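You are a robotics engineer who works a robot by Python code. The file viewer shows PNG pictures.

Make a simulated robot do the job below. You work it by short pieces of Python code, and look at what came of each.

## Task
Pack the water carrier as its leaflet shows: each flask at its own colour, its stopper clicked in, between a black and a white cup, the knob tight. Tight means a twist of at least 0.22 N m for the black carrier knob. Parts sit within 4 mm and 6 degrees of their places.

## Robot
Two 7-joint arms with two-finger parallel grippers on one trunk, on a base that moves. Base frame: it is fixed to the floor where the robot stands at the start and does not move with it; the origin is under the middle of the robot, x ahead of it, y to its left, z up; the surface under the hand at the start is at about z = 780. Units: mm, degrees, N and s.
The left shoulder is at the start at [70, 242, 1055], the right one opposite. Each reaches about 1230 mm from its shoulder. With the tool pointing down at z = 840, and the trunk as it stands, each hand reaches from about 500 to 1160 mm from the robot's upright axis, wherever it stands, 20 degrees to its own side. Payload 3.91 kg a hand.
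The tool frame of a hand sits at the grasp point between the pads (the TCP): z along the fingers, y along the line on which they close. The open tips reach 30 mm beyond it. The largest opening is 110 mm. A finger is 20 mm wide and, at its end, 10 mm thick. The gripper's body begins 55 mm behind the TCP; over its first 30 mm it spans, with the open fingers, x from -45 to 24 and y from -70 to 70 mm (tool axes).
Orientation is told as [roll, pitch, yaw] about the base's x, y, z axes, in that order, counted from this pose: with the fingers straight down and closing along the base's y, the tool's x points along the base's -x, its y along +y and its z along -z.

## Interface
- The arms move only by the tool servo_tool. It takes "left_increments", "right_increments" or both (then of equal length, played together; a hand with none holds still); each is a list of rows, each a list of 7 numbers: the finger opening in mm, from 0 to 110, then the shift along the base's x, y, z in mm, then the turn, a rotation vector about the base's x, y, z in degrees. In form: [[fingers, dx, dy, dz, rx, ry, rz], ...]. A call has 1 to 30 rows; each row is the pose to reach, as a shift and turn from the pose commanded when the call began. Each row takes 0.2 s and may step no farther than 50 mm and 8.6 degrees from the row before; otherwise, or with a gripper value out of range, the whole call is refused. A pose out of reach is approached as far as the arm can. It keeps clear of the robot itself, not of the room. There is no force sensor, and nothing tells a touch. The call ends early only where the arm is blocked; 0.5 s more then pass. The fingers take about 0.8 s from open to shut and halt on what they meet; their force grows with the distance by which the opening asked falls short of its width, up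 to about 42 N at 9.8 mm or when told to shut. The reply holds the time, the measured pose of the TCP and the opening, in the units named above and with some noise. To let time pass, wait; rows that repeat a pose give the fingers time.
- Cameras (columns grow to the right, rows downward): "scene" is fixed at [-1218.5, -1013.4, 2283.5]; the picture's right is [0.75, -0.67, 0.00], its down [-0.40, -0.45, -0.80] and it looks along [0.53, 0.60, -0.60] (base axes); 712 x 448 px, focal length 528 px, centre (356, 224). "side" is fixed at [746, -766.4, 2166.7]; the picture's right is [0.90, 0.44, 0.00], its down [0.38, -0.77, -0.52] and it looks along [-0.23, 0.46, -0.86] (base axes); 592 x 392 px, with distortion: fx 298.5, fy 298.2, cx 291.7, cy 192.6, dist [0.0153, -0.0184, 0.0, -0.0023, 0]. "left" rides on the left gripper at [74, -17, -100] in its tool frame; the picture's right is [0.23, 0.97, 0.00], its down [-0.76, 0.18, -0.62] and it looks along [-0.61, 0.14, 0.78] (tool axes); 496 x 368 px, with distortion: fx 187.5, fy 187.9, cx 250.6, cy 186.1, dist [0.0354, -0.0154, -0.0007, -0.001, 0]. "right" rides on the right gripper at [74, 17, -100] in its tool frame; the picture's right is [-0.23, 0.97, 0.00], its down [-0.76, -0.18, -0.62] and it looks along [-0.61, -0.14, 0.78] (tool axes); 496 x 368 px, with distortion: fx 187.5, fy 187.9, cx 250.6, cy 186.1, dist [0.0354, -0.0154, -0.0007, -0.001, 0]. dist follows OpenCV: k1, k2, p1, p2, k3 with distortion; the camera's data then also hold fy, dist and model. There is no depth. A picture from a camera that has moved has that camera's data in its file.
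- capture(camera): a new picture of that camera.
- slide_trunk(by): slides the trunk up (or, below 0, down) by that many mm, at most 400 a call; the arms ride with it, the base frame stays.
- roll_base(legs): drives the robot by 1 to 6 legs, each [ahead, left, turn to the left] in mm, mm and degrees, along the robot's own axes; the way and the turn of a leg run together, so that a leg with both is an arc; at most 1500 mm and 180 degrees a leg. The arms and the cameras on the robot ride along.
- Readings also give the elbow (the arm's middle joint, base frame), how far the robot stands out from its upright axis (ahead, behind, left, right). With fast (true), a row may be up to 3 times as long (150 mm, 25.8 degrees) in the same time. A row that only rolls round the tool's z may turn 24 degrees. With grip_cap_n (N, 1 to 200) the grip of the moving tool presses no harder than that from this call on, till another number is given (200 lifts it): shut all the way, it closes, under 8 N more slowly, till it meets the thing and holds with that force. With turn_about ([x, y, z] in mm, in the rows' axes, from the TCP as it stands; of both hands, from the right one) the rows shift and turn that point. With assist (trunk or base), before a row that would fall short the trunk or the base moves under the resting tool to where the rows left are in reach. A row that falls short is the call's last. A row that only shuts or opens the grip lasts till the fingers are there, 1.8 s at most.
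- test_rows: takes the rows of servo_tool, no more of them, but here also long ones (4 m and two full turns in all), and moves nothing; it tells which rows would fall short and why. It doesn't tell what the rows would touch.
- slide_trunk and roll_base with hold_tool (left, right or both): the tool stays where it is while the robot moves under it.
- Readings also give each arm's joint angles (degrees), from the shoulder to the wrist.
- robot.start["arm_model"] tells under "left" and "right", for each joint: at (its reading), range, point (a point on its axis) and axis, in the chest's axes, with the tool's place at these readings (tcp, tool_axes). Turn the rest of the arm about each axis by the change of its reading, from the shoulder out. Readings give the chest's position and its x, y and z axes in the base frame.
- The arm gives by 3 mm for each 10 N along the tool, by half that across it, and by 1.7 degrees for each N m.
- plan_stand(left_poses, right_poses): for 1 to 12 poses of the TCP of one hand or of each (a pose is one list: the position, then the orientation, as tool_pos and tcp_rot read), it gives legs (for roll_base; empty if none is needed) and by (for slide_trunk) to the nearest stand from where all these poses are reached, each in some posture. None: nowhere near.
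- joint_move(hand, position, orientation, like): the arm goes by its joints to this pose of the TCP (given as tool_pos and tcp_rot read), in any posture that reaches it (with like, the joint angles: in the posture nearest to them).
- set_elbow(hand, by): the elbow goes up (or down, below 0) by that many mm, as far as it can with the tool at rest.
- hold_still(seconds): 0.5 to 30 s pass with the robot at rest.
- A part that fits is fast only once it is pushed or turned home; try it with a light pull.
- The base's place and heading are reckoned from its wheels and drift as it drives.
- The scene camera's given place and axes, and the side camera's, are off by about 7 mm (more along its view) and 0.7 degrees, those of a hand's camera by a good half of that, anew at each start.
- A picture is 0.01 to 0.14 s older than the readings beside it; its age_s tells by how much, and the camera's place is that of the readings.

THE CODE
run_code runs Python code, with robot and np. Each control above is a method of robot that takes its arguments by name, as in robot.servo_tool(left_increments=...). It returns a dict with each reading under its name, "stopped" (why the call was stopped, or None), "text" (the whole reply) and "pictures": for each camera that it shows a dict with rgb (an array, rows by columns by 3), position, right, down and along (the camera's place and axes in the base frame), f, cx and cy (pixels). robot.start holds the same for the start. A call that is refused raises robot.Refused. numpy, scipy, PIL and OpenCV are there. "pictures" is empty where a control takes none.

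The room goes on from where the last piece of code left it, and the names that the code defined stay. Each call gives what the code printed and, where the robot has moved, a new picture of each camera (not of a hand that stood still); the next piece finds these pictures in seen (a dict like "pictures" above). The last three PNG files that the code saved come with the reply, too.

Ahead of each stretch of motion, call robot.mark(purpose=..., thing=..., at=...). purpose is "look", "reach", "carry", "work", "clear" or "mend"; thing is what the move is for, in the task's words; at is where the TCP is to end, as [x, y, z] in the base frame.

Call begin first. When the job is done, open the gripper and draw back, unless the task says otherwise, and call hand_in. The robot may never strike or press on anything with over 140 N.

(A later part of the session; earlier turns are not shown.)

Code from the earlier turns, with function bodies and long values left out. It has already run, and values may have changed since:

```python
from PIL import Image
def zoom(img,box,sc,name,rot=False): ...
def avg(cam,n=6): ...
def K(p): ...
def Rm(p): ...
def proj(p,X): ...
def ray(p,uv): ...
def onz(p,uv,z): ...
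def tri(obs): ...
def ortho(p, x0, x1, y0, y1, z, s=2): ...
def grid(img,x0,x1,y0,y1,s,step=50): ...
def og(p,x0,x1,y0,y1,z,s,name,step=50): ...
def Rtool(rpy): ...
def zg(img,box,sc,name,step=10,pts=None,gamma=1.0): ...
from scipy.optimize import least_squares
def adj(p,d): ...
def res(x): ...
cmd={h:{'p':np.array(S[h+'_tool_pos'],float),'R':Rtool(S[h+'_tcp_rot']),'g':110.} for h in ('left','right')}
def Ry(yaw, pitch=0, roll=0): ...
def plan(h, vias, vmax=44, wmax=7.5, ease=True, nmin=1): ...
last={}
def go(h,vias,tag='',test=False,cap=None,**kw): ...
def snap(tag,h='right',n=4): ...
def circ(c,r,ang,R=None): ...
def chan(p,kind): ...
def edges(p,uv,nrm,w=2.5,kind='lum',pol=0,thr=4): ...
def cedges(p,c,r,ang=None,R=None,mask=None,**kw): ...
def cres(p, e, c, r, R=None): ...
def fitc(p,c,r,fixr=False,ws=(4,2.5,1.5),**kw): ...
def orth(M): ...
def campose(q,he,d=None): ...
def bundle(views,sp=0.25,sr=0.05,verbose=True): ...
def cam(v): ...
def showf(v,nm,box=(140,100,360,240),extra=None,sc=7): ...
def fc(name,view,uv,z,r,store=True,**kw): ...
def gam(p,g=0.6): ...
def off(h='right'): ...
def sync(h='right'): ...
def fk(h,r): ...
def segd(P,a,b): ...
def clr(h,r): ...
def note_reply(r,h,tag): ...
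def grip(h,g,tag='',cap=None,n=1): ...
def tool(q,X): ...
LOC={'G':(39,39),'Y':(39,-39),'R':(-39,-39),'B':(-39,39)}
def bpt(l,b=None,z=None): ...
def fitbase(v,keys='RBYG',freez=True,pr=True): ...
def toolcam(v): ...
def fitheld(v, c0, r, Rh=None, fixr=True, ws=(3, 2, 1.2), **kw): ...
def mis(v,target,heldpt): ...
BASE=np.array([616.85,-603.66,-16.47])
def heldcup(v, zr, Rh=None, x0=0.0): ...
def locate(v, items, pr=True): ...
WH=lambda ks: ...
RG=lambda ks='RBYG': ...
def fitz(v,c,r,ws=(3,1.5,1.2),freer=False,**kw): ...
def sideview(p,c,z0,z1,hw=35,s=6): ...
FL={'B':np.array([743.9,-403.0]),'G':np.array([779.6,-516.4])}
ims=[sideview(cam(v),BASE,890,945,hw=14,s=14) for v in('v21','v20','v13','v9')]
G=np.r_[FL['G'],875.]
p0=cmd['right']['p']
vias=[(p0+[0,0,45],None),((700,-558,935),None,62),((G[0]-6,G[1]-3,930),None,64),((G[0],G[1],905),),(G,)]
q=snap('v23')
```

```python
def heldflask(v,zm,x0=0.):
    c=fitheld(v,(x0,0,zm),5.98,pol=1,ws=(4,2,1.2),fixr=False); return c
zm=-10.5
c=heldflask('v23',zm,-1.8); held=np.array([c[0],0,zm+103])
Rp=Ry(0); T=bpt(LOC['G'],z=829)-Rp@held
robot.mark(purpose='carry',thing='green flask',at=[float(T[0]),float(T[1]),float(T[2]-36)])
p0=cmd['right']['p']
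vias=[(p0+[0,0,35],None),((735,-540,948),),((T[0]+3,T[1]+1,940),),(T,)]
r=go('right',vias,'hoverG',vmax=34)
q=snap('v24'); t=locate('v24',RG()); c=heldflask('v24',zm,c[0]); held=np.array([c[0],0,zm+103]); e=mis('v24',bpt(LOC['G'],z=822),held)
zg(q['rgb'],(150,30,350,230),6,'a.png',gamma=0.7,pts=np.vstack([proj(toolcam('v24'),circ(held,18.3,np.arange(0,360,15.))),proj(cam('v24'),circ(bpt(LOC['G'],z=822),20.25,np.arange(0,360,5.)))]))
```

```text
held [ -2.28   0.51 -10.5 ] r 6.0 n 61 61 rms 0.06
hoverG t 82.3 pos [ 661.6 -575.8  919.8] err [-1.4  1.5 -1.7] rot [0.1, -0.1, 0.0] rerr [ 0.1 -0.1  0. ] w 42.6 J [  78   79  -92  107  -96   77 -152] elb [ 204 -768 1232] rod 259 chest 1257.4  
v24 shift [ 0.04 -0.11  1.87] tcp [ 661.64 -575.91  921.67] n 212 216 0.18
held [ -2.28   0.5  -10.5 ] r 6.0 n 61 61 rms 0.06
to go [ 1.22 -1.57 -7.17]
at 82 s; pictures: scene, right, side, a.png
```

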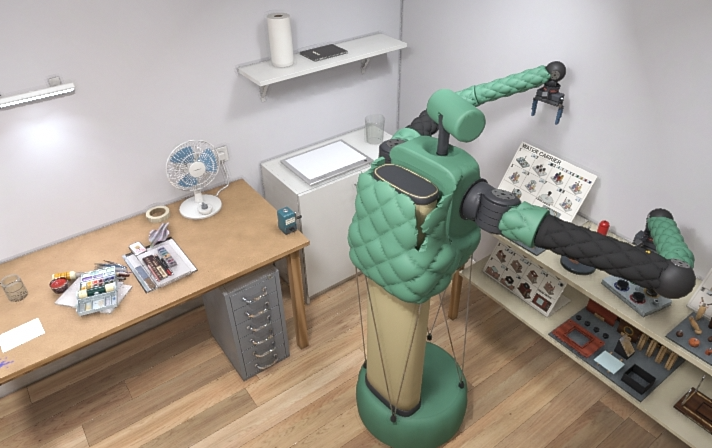

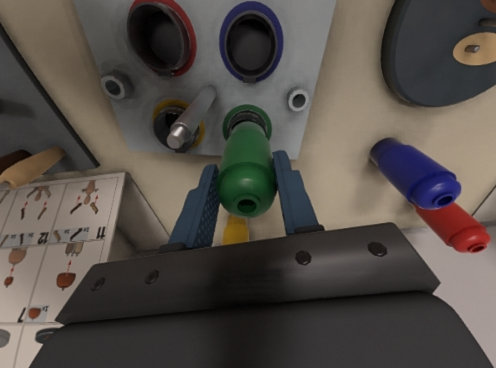

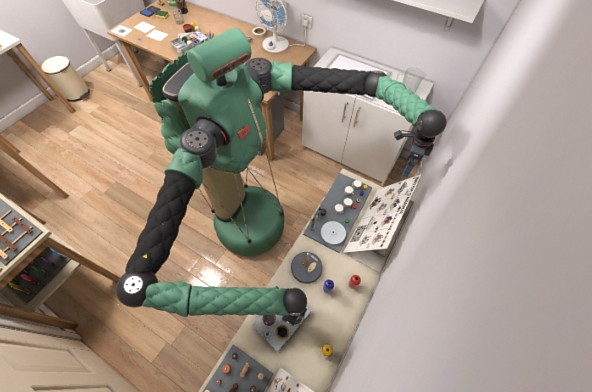

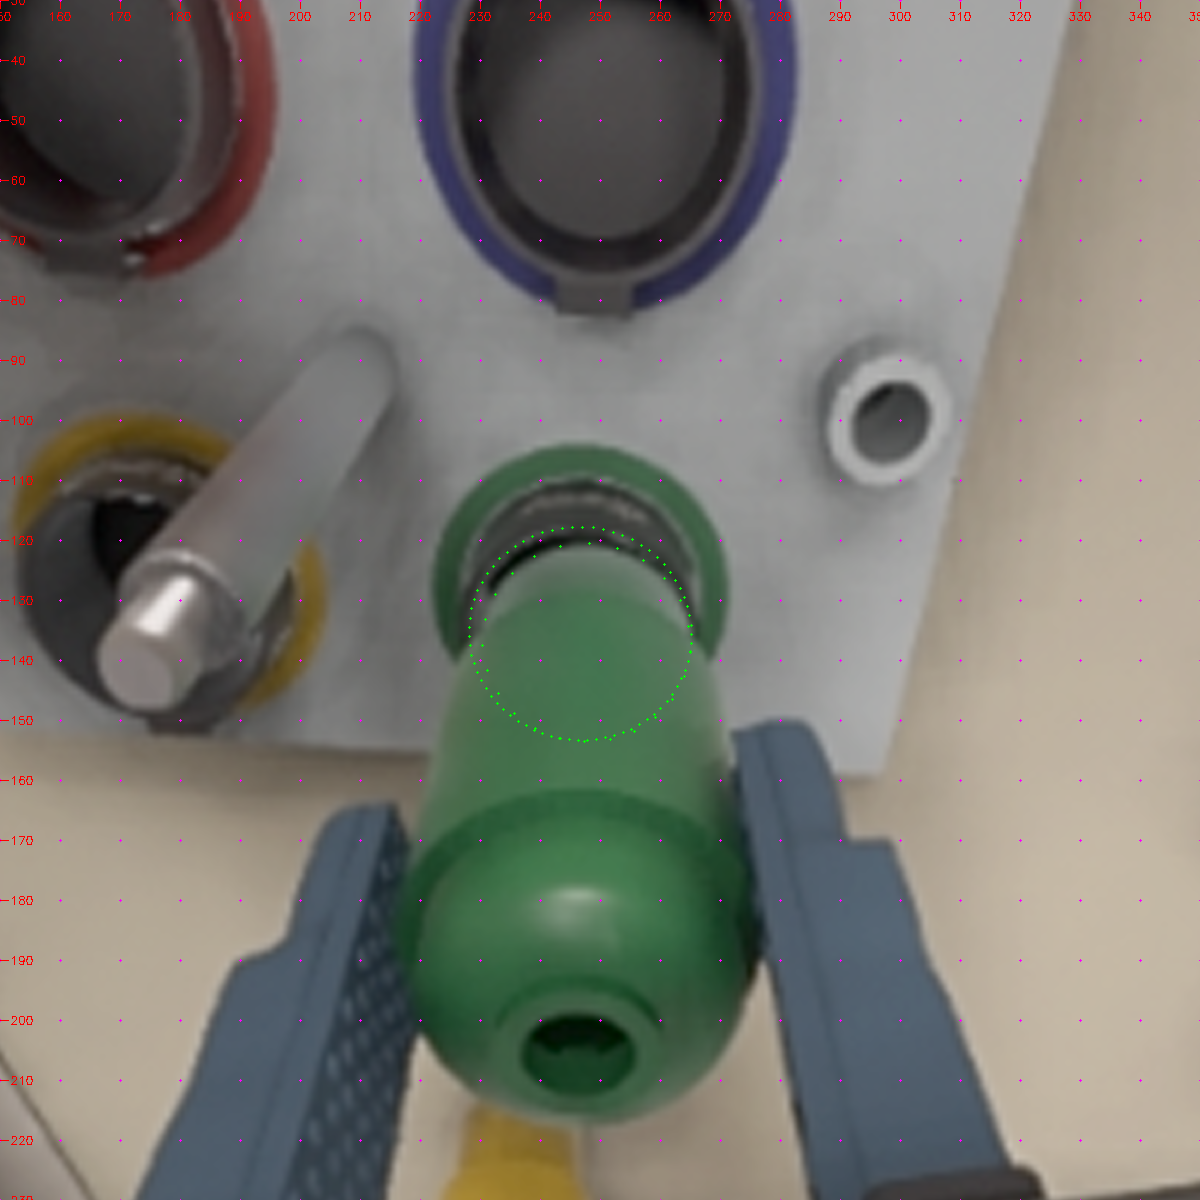

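```python
held=c+[0,0,103]; e=mis('v24',bpt(LOC['G'],z=822),held)
p0=cmd['right']['p']
r=go('right',[(p0+e+[0,0,2],),(p0+e+[0,0,-29.5],)],'in',vmax=8)
q=snap('v25'); t=locate('v25',RG()); c=heldflask('v25',zm,c[0]); e=mis('v25',bpt(LOC['G'],z=822),c+[0,0,103])
zg(q['rgb'],(150,60,350,230),6,'a.png',gamma=0.7)
```

```text
to go [ 1.22 -2.07 -7.18]
in t 83.9 pos [ 664.1 -577.3  886.4] err [-0.2  2.1  1.6] rot [0.4, 0.3, 0.1] rerr [0.4 0.3 0.1] w 42.6 J [  76   78  -92  104  -97   74 -153] elb [ 212 -765 1220] rod 246 chest 1257.8  
v25 shift [-0.43 -0.86  1.  ] tcp [ 663.67 -578.16  887.4 ] n 198 198 0.16
held [ -2.29   0.48 -10.5 ] r 5.99 n 61 61 rms 0.05
to go [-0.17 -0.29 27.1 ]
at 84 s; pictures: scene, right, side, a.png
```

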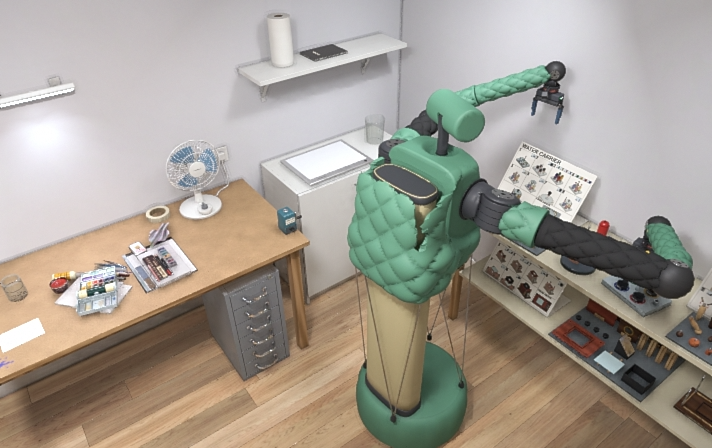

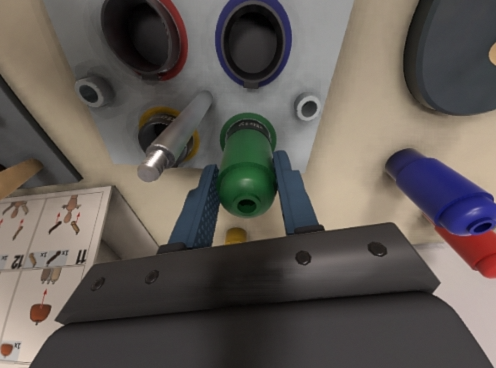

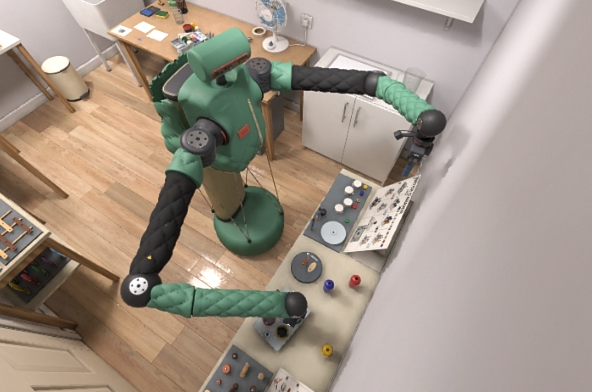

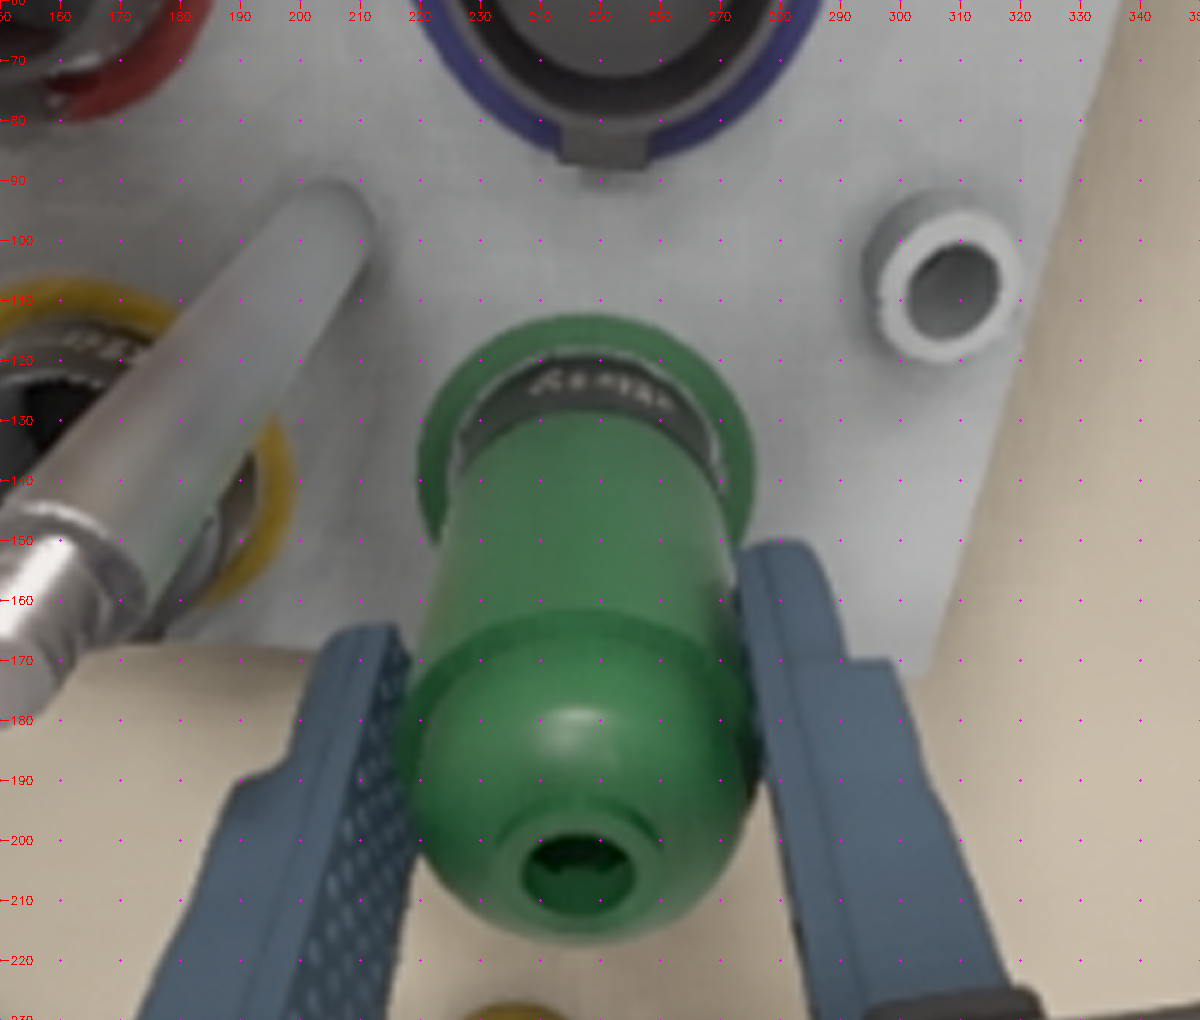

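```python
robot.mark(purpose='clear',thing='green flask',at=[665,-578,950])
grip('right',55,'open')
q=snap('v26'); t=locate('v26',RG()); x=fitz('v26',bpt(LOC['G'],z=897),6.0,pol=1); print(bpt(LOC['G']))
print(fitc(cam('v26'),bpt(LOC['G'],z=897),6,pol=1)[:2])
for v in('v24','v25','v26'):
    print(v,fitc(cam(v),[*FL['B'],884],6,pol=1)[:2],fitc(cam('v24'),[*FL['R'],884],6,pol=1)[:2])
```

```text
open t 85.0 pos [ 664.7 -578.8  882.2] err [ 0.4  0.6 -2.6] rot [0.1, 0.0, 0.1] rerr [0.1 0.  0.1] w 55.4 J [  76   78  -93  105  -98   74 -152] elb [ 209 -762 1218] rod 244 chest 1257.2  
v26 shift [ 0.15 -0.17  1.9 ] tcp [ 664.85 -578.97  884.1 ] n 193 194 0.17
circle [ 665.65 -577.69  897.7     6.  ] n 61 61 0.06
[ 665.30678172 -577.31725326  804.05      ]
(array([ 666.31552897, -577.86071551,  897.        ]), np.float64(6.050483273281098))
v24 (array([ 744.43314965, -403.35592417,  884.        ]), np.float64(5.879632194262953)) (array([ 841.17840447, -333.77894655,  884.        ]), np.float64(5.984286671633615))
v25 (array([ 744.78438943, -402.81867619,  884.        ]), np.float64(5.891784780315323)) (array([ 841.17840447, -333.77894655,  884.        ]), np.float64(5.984286671633615))
v26 (array([ 744.66264573, -403.09536229,  884.        ]), np.float64(5.853037582219089)) (array([ 841.17840447, -333.77894655,  884.        ]), np.float64(5.984286671633615))
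at 85 s; pictures: scene, right, side
```

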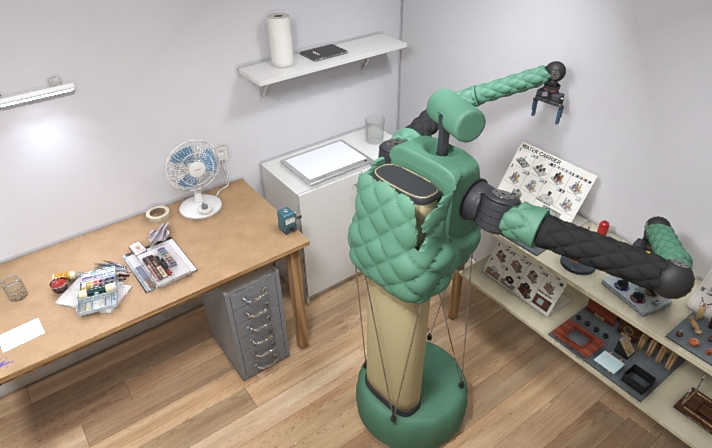

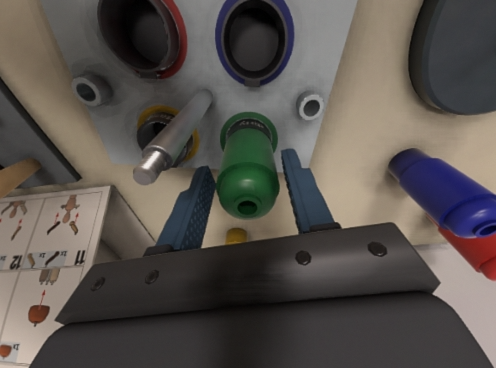

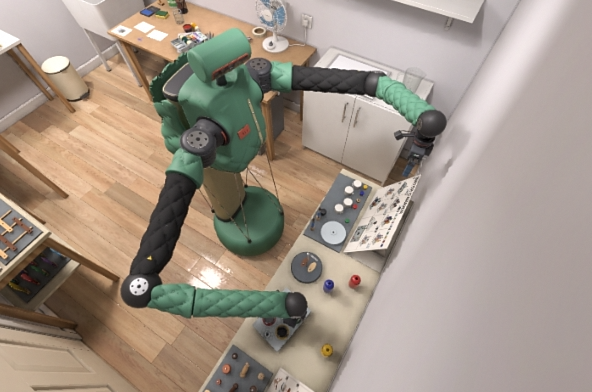

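```python
FL['B']=np.array([744.6,-403.2]); FL['R']=np.array([841.,-333.8])
print(fitc(cam('v22'),[*FL['Y'],781],18.3,pol=1,ang=np.arange(100,220,4.),thr=2,ws=(3,2,1.5),fixr=True)[:2])
FL['Y']=np.array([832.5,-637.6])
G=np.r_[FL['Y'],876.]; Rk=Ry(-6)
robot.mark(purpose='reach',thing='yellow flask',at=G.tolist())
p0=cmd['right']['p']
vias=[(p0+[0,0,45],None),((720,-595,955),Ry(-2),62),((G[0]-8,G[1]+4,938),Rk,64),((G[0],G[1],908),),(G,)]
r=go('right',vias,'flaskY',vmax=36)
q=snap('v27'); c=heldflask('v27',q['tcp'][2]-884,0)
```

```text
(array([ 833.601831  , -636.66143721,  781.        ]), 18.3)
flaskY t 87.7 pos [ 834.2 -636.7  876.8] err [1.7 0.9 0.8] rot [0.2, -0.1, -6.0] rerr [ 0.2 -0.1  0. ] w 63.3 J [  77   63  -91   76  -93   76 -161] elb [ 341 -709 1194] rod 342 chest 1259.0  
held [-0.05 -1.29 -7.2 ] r 6.09 n 61 61 rms 0.09
at 88 s; pictures: scene, right, side
```

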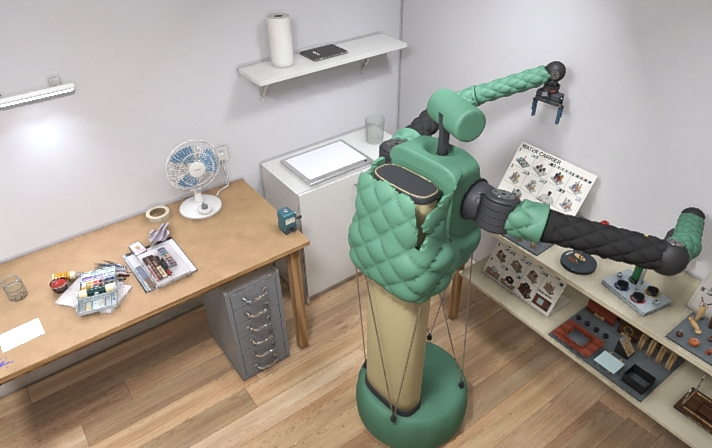

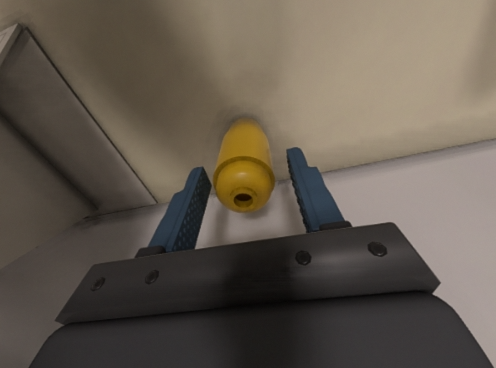

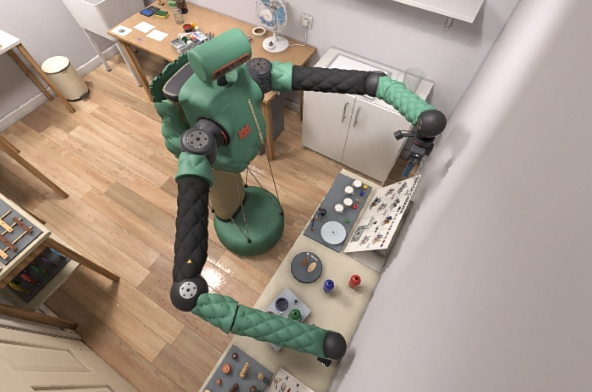

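```python
def gripshift(h,d,g,cap,tag='grip'):
    d=np.array(d,float); rows=[[cmd[h]['g']-8,*d,0,0,0],[g,*d,0,0,0]]
    r=robot.servo_tool(**{h+'_increments':np.round(rows,3).tolist(),'grip_cap_n':cap}); cmd[h]['g']=float(g); cmd[h]['p']=cmd[h]['p']+d; note_reply(r,h,tag); return r
def flask3(v,zm,x0=0.):
    p=toolcam(v); x=np.array([x0,0.4,zm])
    for w in(4,2,1.2):
        e1=cedges(p,x,6.0,w=w,pol=1); e2=cedges(p,x+[0,0,17.5],21.6,ang=np.arange(-75,76,4.),w=min(w,2.5),pol=1)
        s=least_squares(lambda x:np.r_[cres(p,e1,x,6.0),cres(p,e2,x+[0,0,17.5],21.6),(x[2]-zm)*0.15],x,loss='cauchy',f_scale=0.25); x=s.x
    print('flask mouth in tool',np.round(x,2),'prior z',round(zm,1),len(e1),len(e2),round(np.sqrt(np.mean(s.fun**2)),2)); return x
flask3('v24',-10.5,-2.3)
gripshift('right',q['R']@[0,-1.5,0],0,35)
q=snap('v28'); c=flask3('v28',q['tcp'][2]-884); held=c+[0,0,103]
assert 41<last['right'][2]<45
Rp=Ry(-65); T=bpt(LOC['Y'],z=828)-Rp@held
robot.mark(purpose='carry',thing='yellow flask',at=[float(T[0]),float(T[1]),float(T[2]-33)])
p0=cmd['right']['p']
vias=[(p0+[-2,0,30],None),((755,-655,950),Ry(-32)),((T[0]+6,T[1]-2,942),Ry(-63)),(T,Rp)]
r=go('right',vias,'hoverY',vmax=34)
q=snap('v29'); t=locate('v29',RG()); c=flask3('v29',c[2],c[0]); held=c+[0,0,103]; e=mis('v29',bpt(LOC['Y'],z=822),held)
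zg(q['rgb'],(150,30,350,230),6,'a.png',gamma=0.7,pts=np.vstack([proj(toolcam('v29'),circ(held,18.3,np.arange(0,360,15.))),proj(cam('v29'),circ(bpt(LOC['Y'],z=822),20.25,np.arange(0,360,5.)))]))
```

```text
flask mouth in tool [ -1.88   0.61 -10.92] prior z -10.5 60 24 0.09
grip t 88.9 pos [ 833.7 -638.4  875.9] err [ 1.4  0.7 -0.1] rot [0.2, -0.1, -6.0] rerr [ 0.2 -0.1  0. ] w 42.4 J [  77   63  -91   76  -93   76 -161] elb [ 340 -708 1194] rod 343 chest 1259.0  
flask mouth in tool [ 1.41  0.53 -8.9 ] prior z -8.1 60 27 0.14
hoverY t 91.8 pos [ 643.  -653.2  919.1] err [-0.3  0.4 -3. ] rot [0.0, 0.0, -64.9] rerr [0.  0.  0.1] w 42.4 J [ 77  84 -91 103 -95  76 -96] elb [ 164 -776 1236] rod 323 chest 1258.1  
v29 shift [0.21 0.22 1.51] tcp [ 643.21 -652.98  920.61] n 191 196 0.17
flask mouth in tool [ 1.    0.42 -8.44] prior z -8.9 60 7 0.17
to go [ 0.03 -0.22 -4.04]
at 92 s; pictures: scene, right, side, a.png
```

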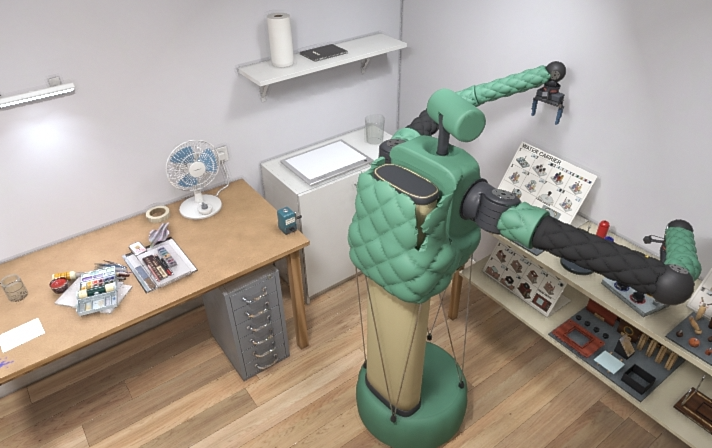

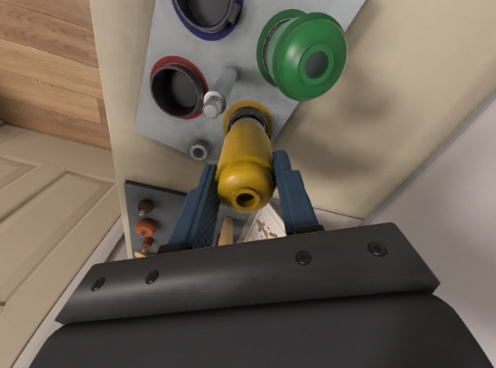

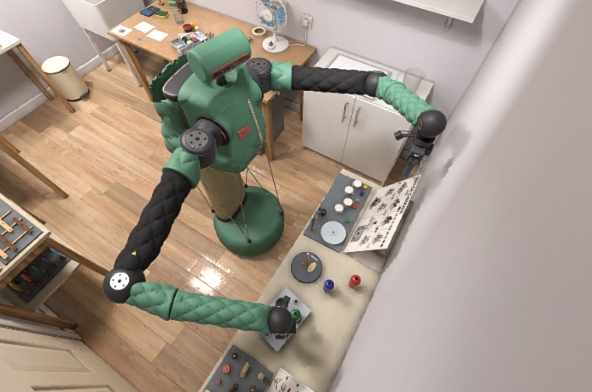

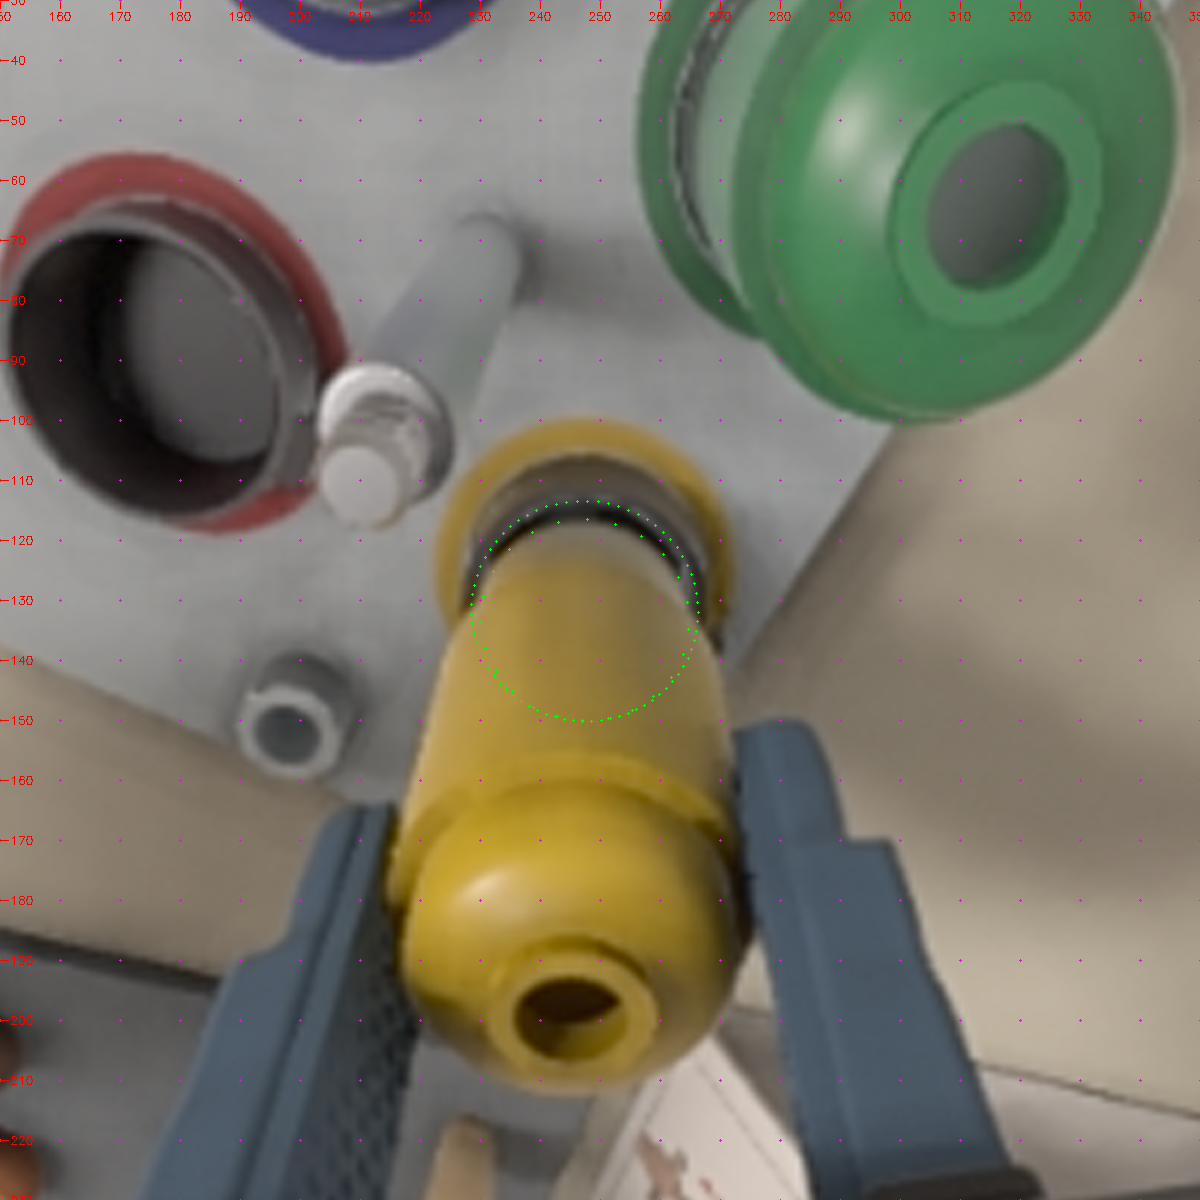

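```python
def seatflask(k,e,c,v):
    p0=cmd['right']['p']
    go('right',[(p0+e+[0,0,2],),(p0+e+[0,0,-27.8],)],'in',vmax=9)
    snap(v); locate(v,RG()); c=flask3(v,c[2],c[0]); e=mis(v,bpt(LOC[k],z=822),c+[0,0,103])
    assert e[2]>24 and np.hypot(e[0],e[1])<2.5
seatflask('Y',e,c,'v30')
robot.mark(purpose='clear',thing='yellow flask',at=[643,-653,960])
grip('right',55,'open')
G=np.r_[FL['B'],876.5]; Rk=Ry(-50)
robot.mark(purpose='reach',thing='blue flask',at=G.tolist())
p0=cmd['right']['p']
vias=[(p0+[0,0,50],None),((672,-590,978),Ry(-62),60),((G[0]-4,G[1]-14,945),Rk,64),((G[0],G[1],908),),(G,)]
r=go('right',vias,'flaskB',vmax=38)
q=snap('v31'); c=flask3('v31',q['tcp'][2]-884,0)
```

```text
in t 93.1 pos [ 644.4 -652.3  890.8] err [1.1 1.5 0.5] rot [0.1, 0.0, -64.9] rerr [ 0.  -0.1  0.1] w 42.4 J [ 75  83 -92 102 -96  73 -96] elb [ 170 -776 1230] rod 312 chest 1258.1  
v30 shift [-1.39 -0.78  0.53] tcp [ 643.01 -653.08  891.33] n 182 192 0.21
flask mouth in tool [ 1.03  0.42 -8.45] prior z -8.4 60 8 0.18
to go [ 0.09 -0.22 25.21]
open t 93.9 pos [ 644.1 -652.6  890.8] err [0.8 1.2 0.5] rot [0.1, 0.0, -64.9] rerr [ 0.  -0.1  0.1] w 55.5 J [ 75  83 -92 102 -96  73 -96] elb [ 169 -773 1230] rod 312 chest 1258.1  
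flaskB t 96.9 pos [ 746.5 -399.4  876.8] err [1.9 3.8 0.3] rot [0.0, 0.1, -50.0] rerr [ 0.1  0.1 -0. ] w 63.8 J [  76   62  -92  103 -100   78  -87] elb [ 350 -700 1184] rod 153 chest 1255.9  
flask mouth in tool [ 0.07 -2.15 -8.26] prior z -7.2 60 35 0.14
at 97 s; pictures: scene, right, side
```

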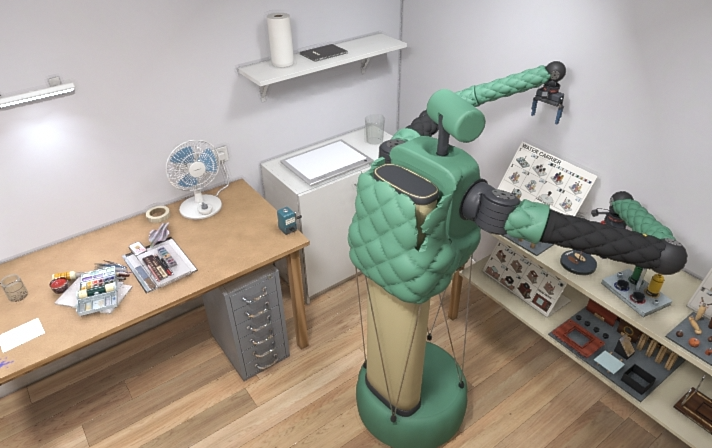

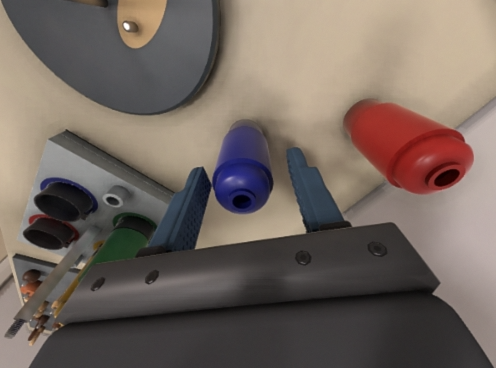

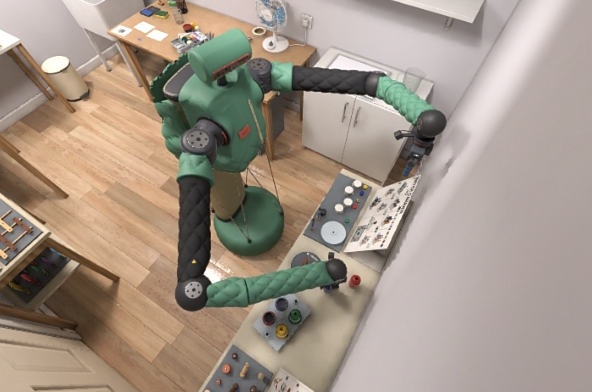

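```python
gripshift('right',q['R']@[0,c[1]-0.5,0],0,35)
q=snap('v32'); c=flask3('v32',q['tcp'][2]-884); held=c+[0,0,103]
print(fitc(cam('v32'),[*FL['R'],884],6,pol=1)[:2])
assert 41<last['right'][2]<45
Rp=Ry(-61.5); T=bpt(LOC['B'],z=829)-Rp@held
robot.mark(purpose='carry',thing='blue flask',at=[float(T[0]),float(T[1]),float(T[2]-33)])
p0=cmd['right']['p']
vias=[(p0+[-1,-1,32],None),((665,-465,955),Ry(-56)),((T[0]+3,T[1]+8,945),Rp),(T,Rp)]
r=go('right',vias,'hoverB',vmax=34)
q=snap('v33'); t=locate('v33',RG()); c=flask3('v33',c[2],c[0]); held=c+[0,0,103]; e=mis('v33',bpt(LOC['B'],z=822),held)
zg(q['rgb'],(150,60,380,240),6,'a.png',gamma=0.7,pts=np.vstack([proj(toolcam('v33'),circ(held,18.3,np.arange(0,360,15.))),proj(cam('v33'),circ(bpt(LOC['B'],z=822),20.25,np.arange(0,360,5.)))]))
```

```text
grip t 98.2 pos [ 743.  -403.8  876.8] err [0.4 1.1 0.3] rot [0.1, 0.1, -50.0] rerr [ 0.1 -0.  -0. ] w 42.3 J [  76   62  -92  103 -100   77  -88] elb [ 346 -702 1190] rod 153 chest 1255.9  
flask mouth in tool [ 1.19  0.35 -8.39] prior z -7.2 60 22 0.16
(array([ 842.1660158 , -333.50005154,  884.        ]), np.float64(7.396161189902028))
hoverB t 100.9 pos [ 592.7 -555.7  922.9] err [ 1.9  0.7 -0.7] rot [-0.2, 0.1, -61.6] rerr [-0.   0.2 -0.1] w 42.3 J [ 75  85 -90 116 -98  77 -86] elb [ 150 -778 1236] rod 241 chest 1255.4  
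v33 shift [-0.8   0.63  0.96] tcp [ 591.9  -555.07  923.86] n 95 97 0.14
flask mouth in tool [ 1.22  0.38 -8.42] prior z -8.4 60 24 0.18
to go [-0.77 -1.38 -7.28]
at 101 s; pictures: scene, right, side, a.png
```

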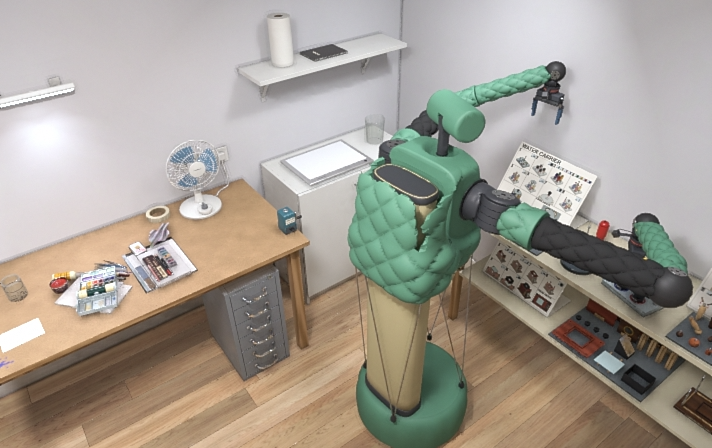

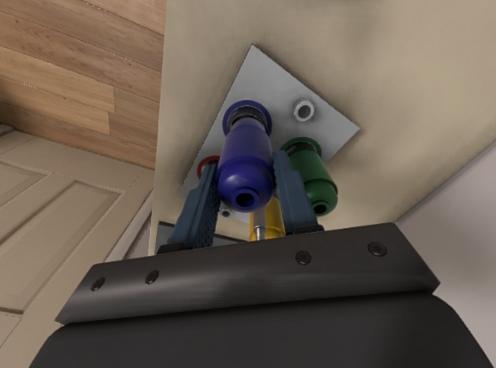

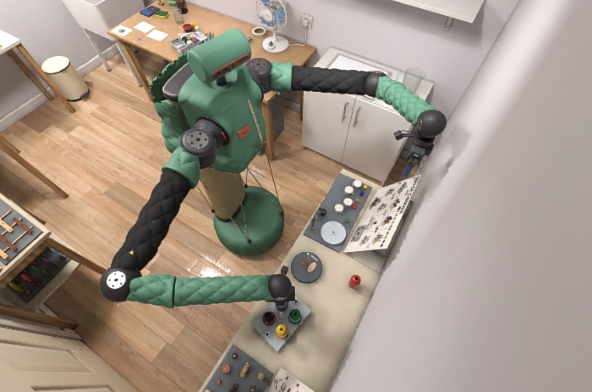

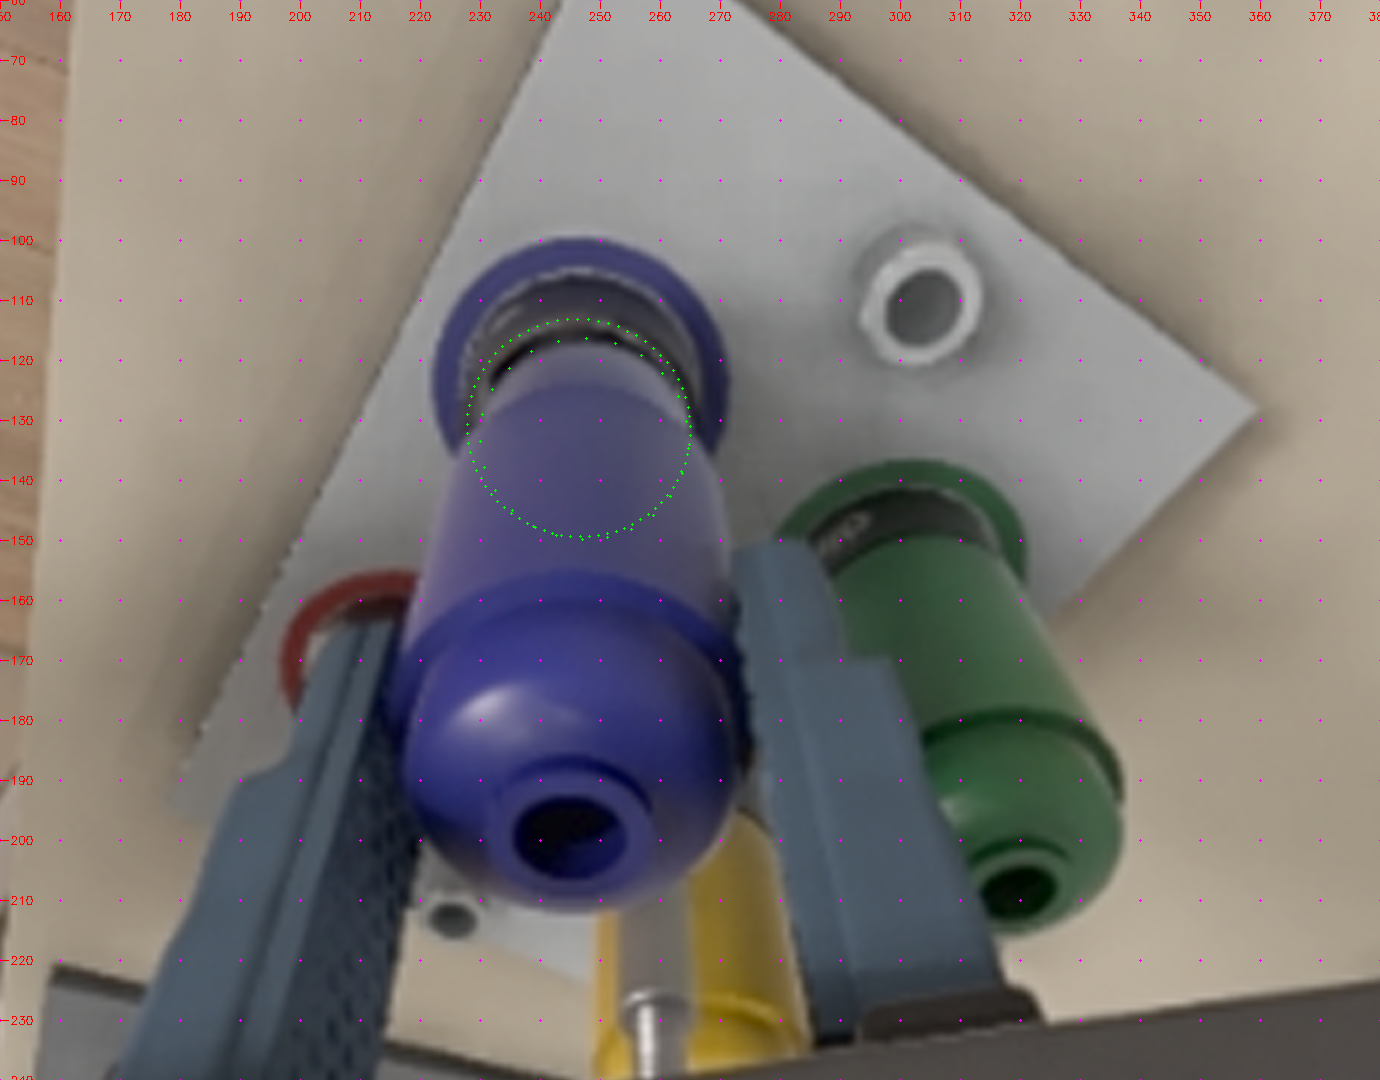

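```python
seatflask('B',e,c,'v34')
robot.mark(purpose='clear',thing='blue flask',at=[590,-555,960])
grip('right',55,'open')
G=np.r_[FL['R']+[-1,-1.5],876.5]; Rk=Ry(-15)
robot.mark(purpose='reach',thing='red flask',at=G.tolist())
p0=cmd['right']['p']
vias=[(p0+[0,0,50],None),((650,-500,975),Ry(-50),60),((G[0]-14,G[1]-12,945),Rk,64),((G[0],G[1],908),),(G,)]
r=go('right',vias,'flaskR',vmax=38)
q=snap('v35'); c=flask3('v35',q['tcp'][2]-884,0)
```

```text
in t 102.2 pos [ 589.5 -556.6  888.9] err [-0.5  1.2  0.4] rot [0.2, 0.3, -61.6] rerr [ 0.4 -0.  -0.1] w 42.3 J [  76   84  -95  115 -100   73  -86] elb [ 156 -778 1231] rod 227 chest 1255.9  
v34 shift [ 0.42 -0.61  0.66] tcp [ 589.92 -557.21  889.56] n 104 109 0.16
flask mouth in tool [ 1.18  0.38 -8.38] prior z -8.4 60 28 0.17
to go [ 0.76  0.19 27.05]
open t 103.2 pos [ 589.8 -557.1  887.4] err [-0.2  0.7 -1.1] rot [0.0, -0.1, -61.6] rerr [-0.1 -0.  -0.1] w 55.1 J [  76   84  -95  115 -100   73  -86] elb [ 158 -777 1232] rod 225 chest 1255.8  
flaskR t 106.3 pos [ 841.  -334.6  876.6] err [1.  0.7 0.1] rot [0.2, -0.1, -14.9] rerr [ 0.2 -0.1  0.1] w 64.1 J [  78   50  -92   90  -99   78 -123] elb [ 440 -630 1179] rod 177 chest 1259.7  
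flask mouth in tool [ 1.96  2.09 -7.86] prior z -7.4 60 38 0.1
at 106 s; pictures: scene, right, side
```

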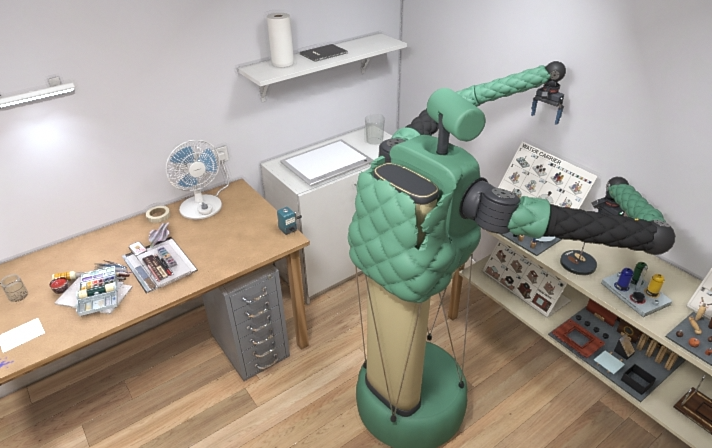

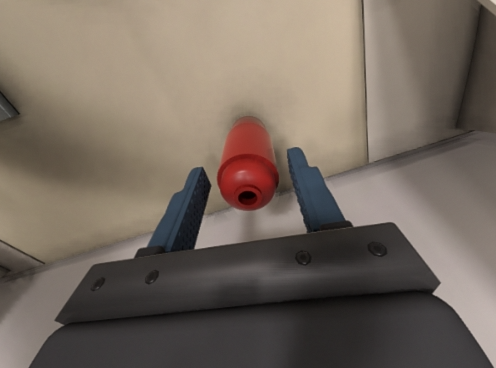

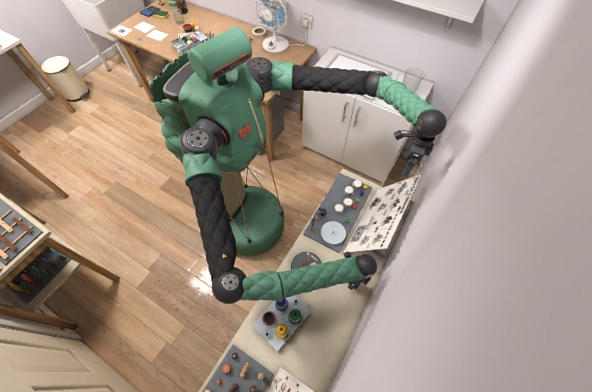

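```python
gripshift('right',q['R']@[1.0,c[1]-0.5,0],0,35)
q=snap('v36'); c=flask3('v36',q['tcp'][2]-884); held=c+[0,0,103]
assert 41<last['right'][2]<45
Rp=Ry(2); T=bpt(LOC['R'],z=829)-Rp@held
robot.mark(purpose='carry',thing='red flask',at=[float(T[0]),float(T[1]),float(T[2]-33)])
p0=cmd['right']['p']
vias=[(p0+[-2,-2,40],None),((740,-445,1025),Ry(-10)),((612,-570,1045),Ry(-1)),((T[0],T[1],1000),Rp),(T,Rp)]
go('right',vias,test=True,vmax=40)
r=go('right',vias,'hoverR',vmax=40)
q=snap('v37'); t=locate('v37',RG()); c=flask3('v37',c[2],c[0]); held=c+[0,0,103]; e=mis('v37',bpt(LOC['R'],z=822),held)
zg(q['rgb'],(150,60,380,240),6,'a.png',gamma=0.7,pts=np.vstack([proj(toolcam('v37'),circ(held,18.3,np.arange(0,360,15.))),proj(cam('v37'),circ(bpt(LOC['R'],z=822),20.25,np.arange(0,360,5.)))]))
```

```text
grip t 107.5 pos [ 841.3 -334.   876.4] err [ 1.9 -0.5 -0.1] rot [0.4, 0.1, -14.9] rerr [ 0.4 -0.   0.1] w 42.3 J [  78   50  -92   90  -98   78 -123] elb [ 438 -630 1179] rod 178 chest 1259.7  
flask mouth in tool [ 1.45  0.59 -7.85] prior z -7.6 60 27 0.16
17 every row is in reach
hoverR t 111.4 pos [ 569.5 -626.9  923.8] err [-0.4  3.6 -0.3] rot [0.2, -0.1, 1.7] rerr [ 0.2 -0.1 -0.3] w 42.3 J [  75   90  -90  113  -96   76 -158] elb [ 103 -781 1246] rod 307 chest 1255.7  
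v37 shift [-0.93 -0.75  0.49] tcp [ 568.57 -627.65  924.29] n 132 144 0.16
flask mouth in tool [ 1.42  0.57 -7.83] prior z -7.9 60 29 0.12
to go [ 1.1  -3.21 -7.12]
at 111 s; pictures: scene, right, side, a.png
```

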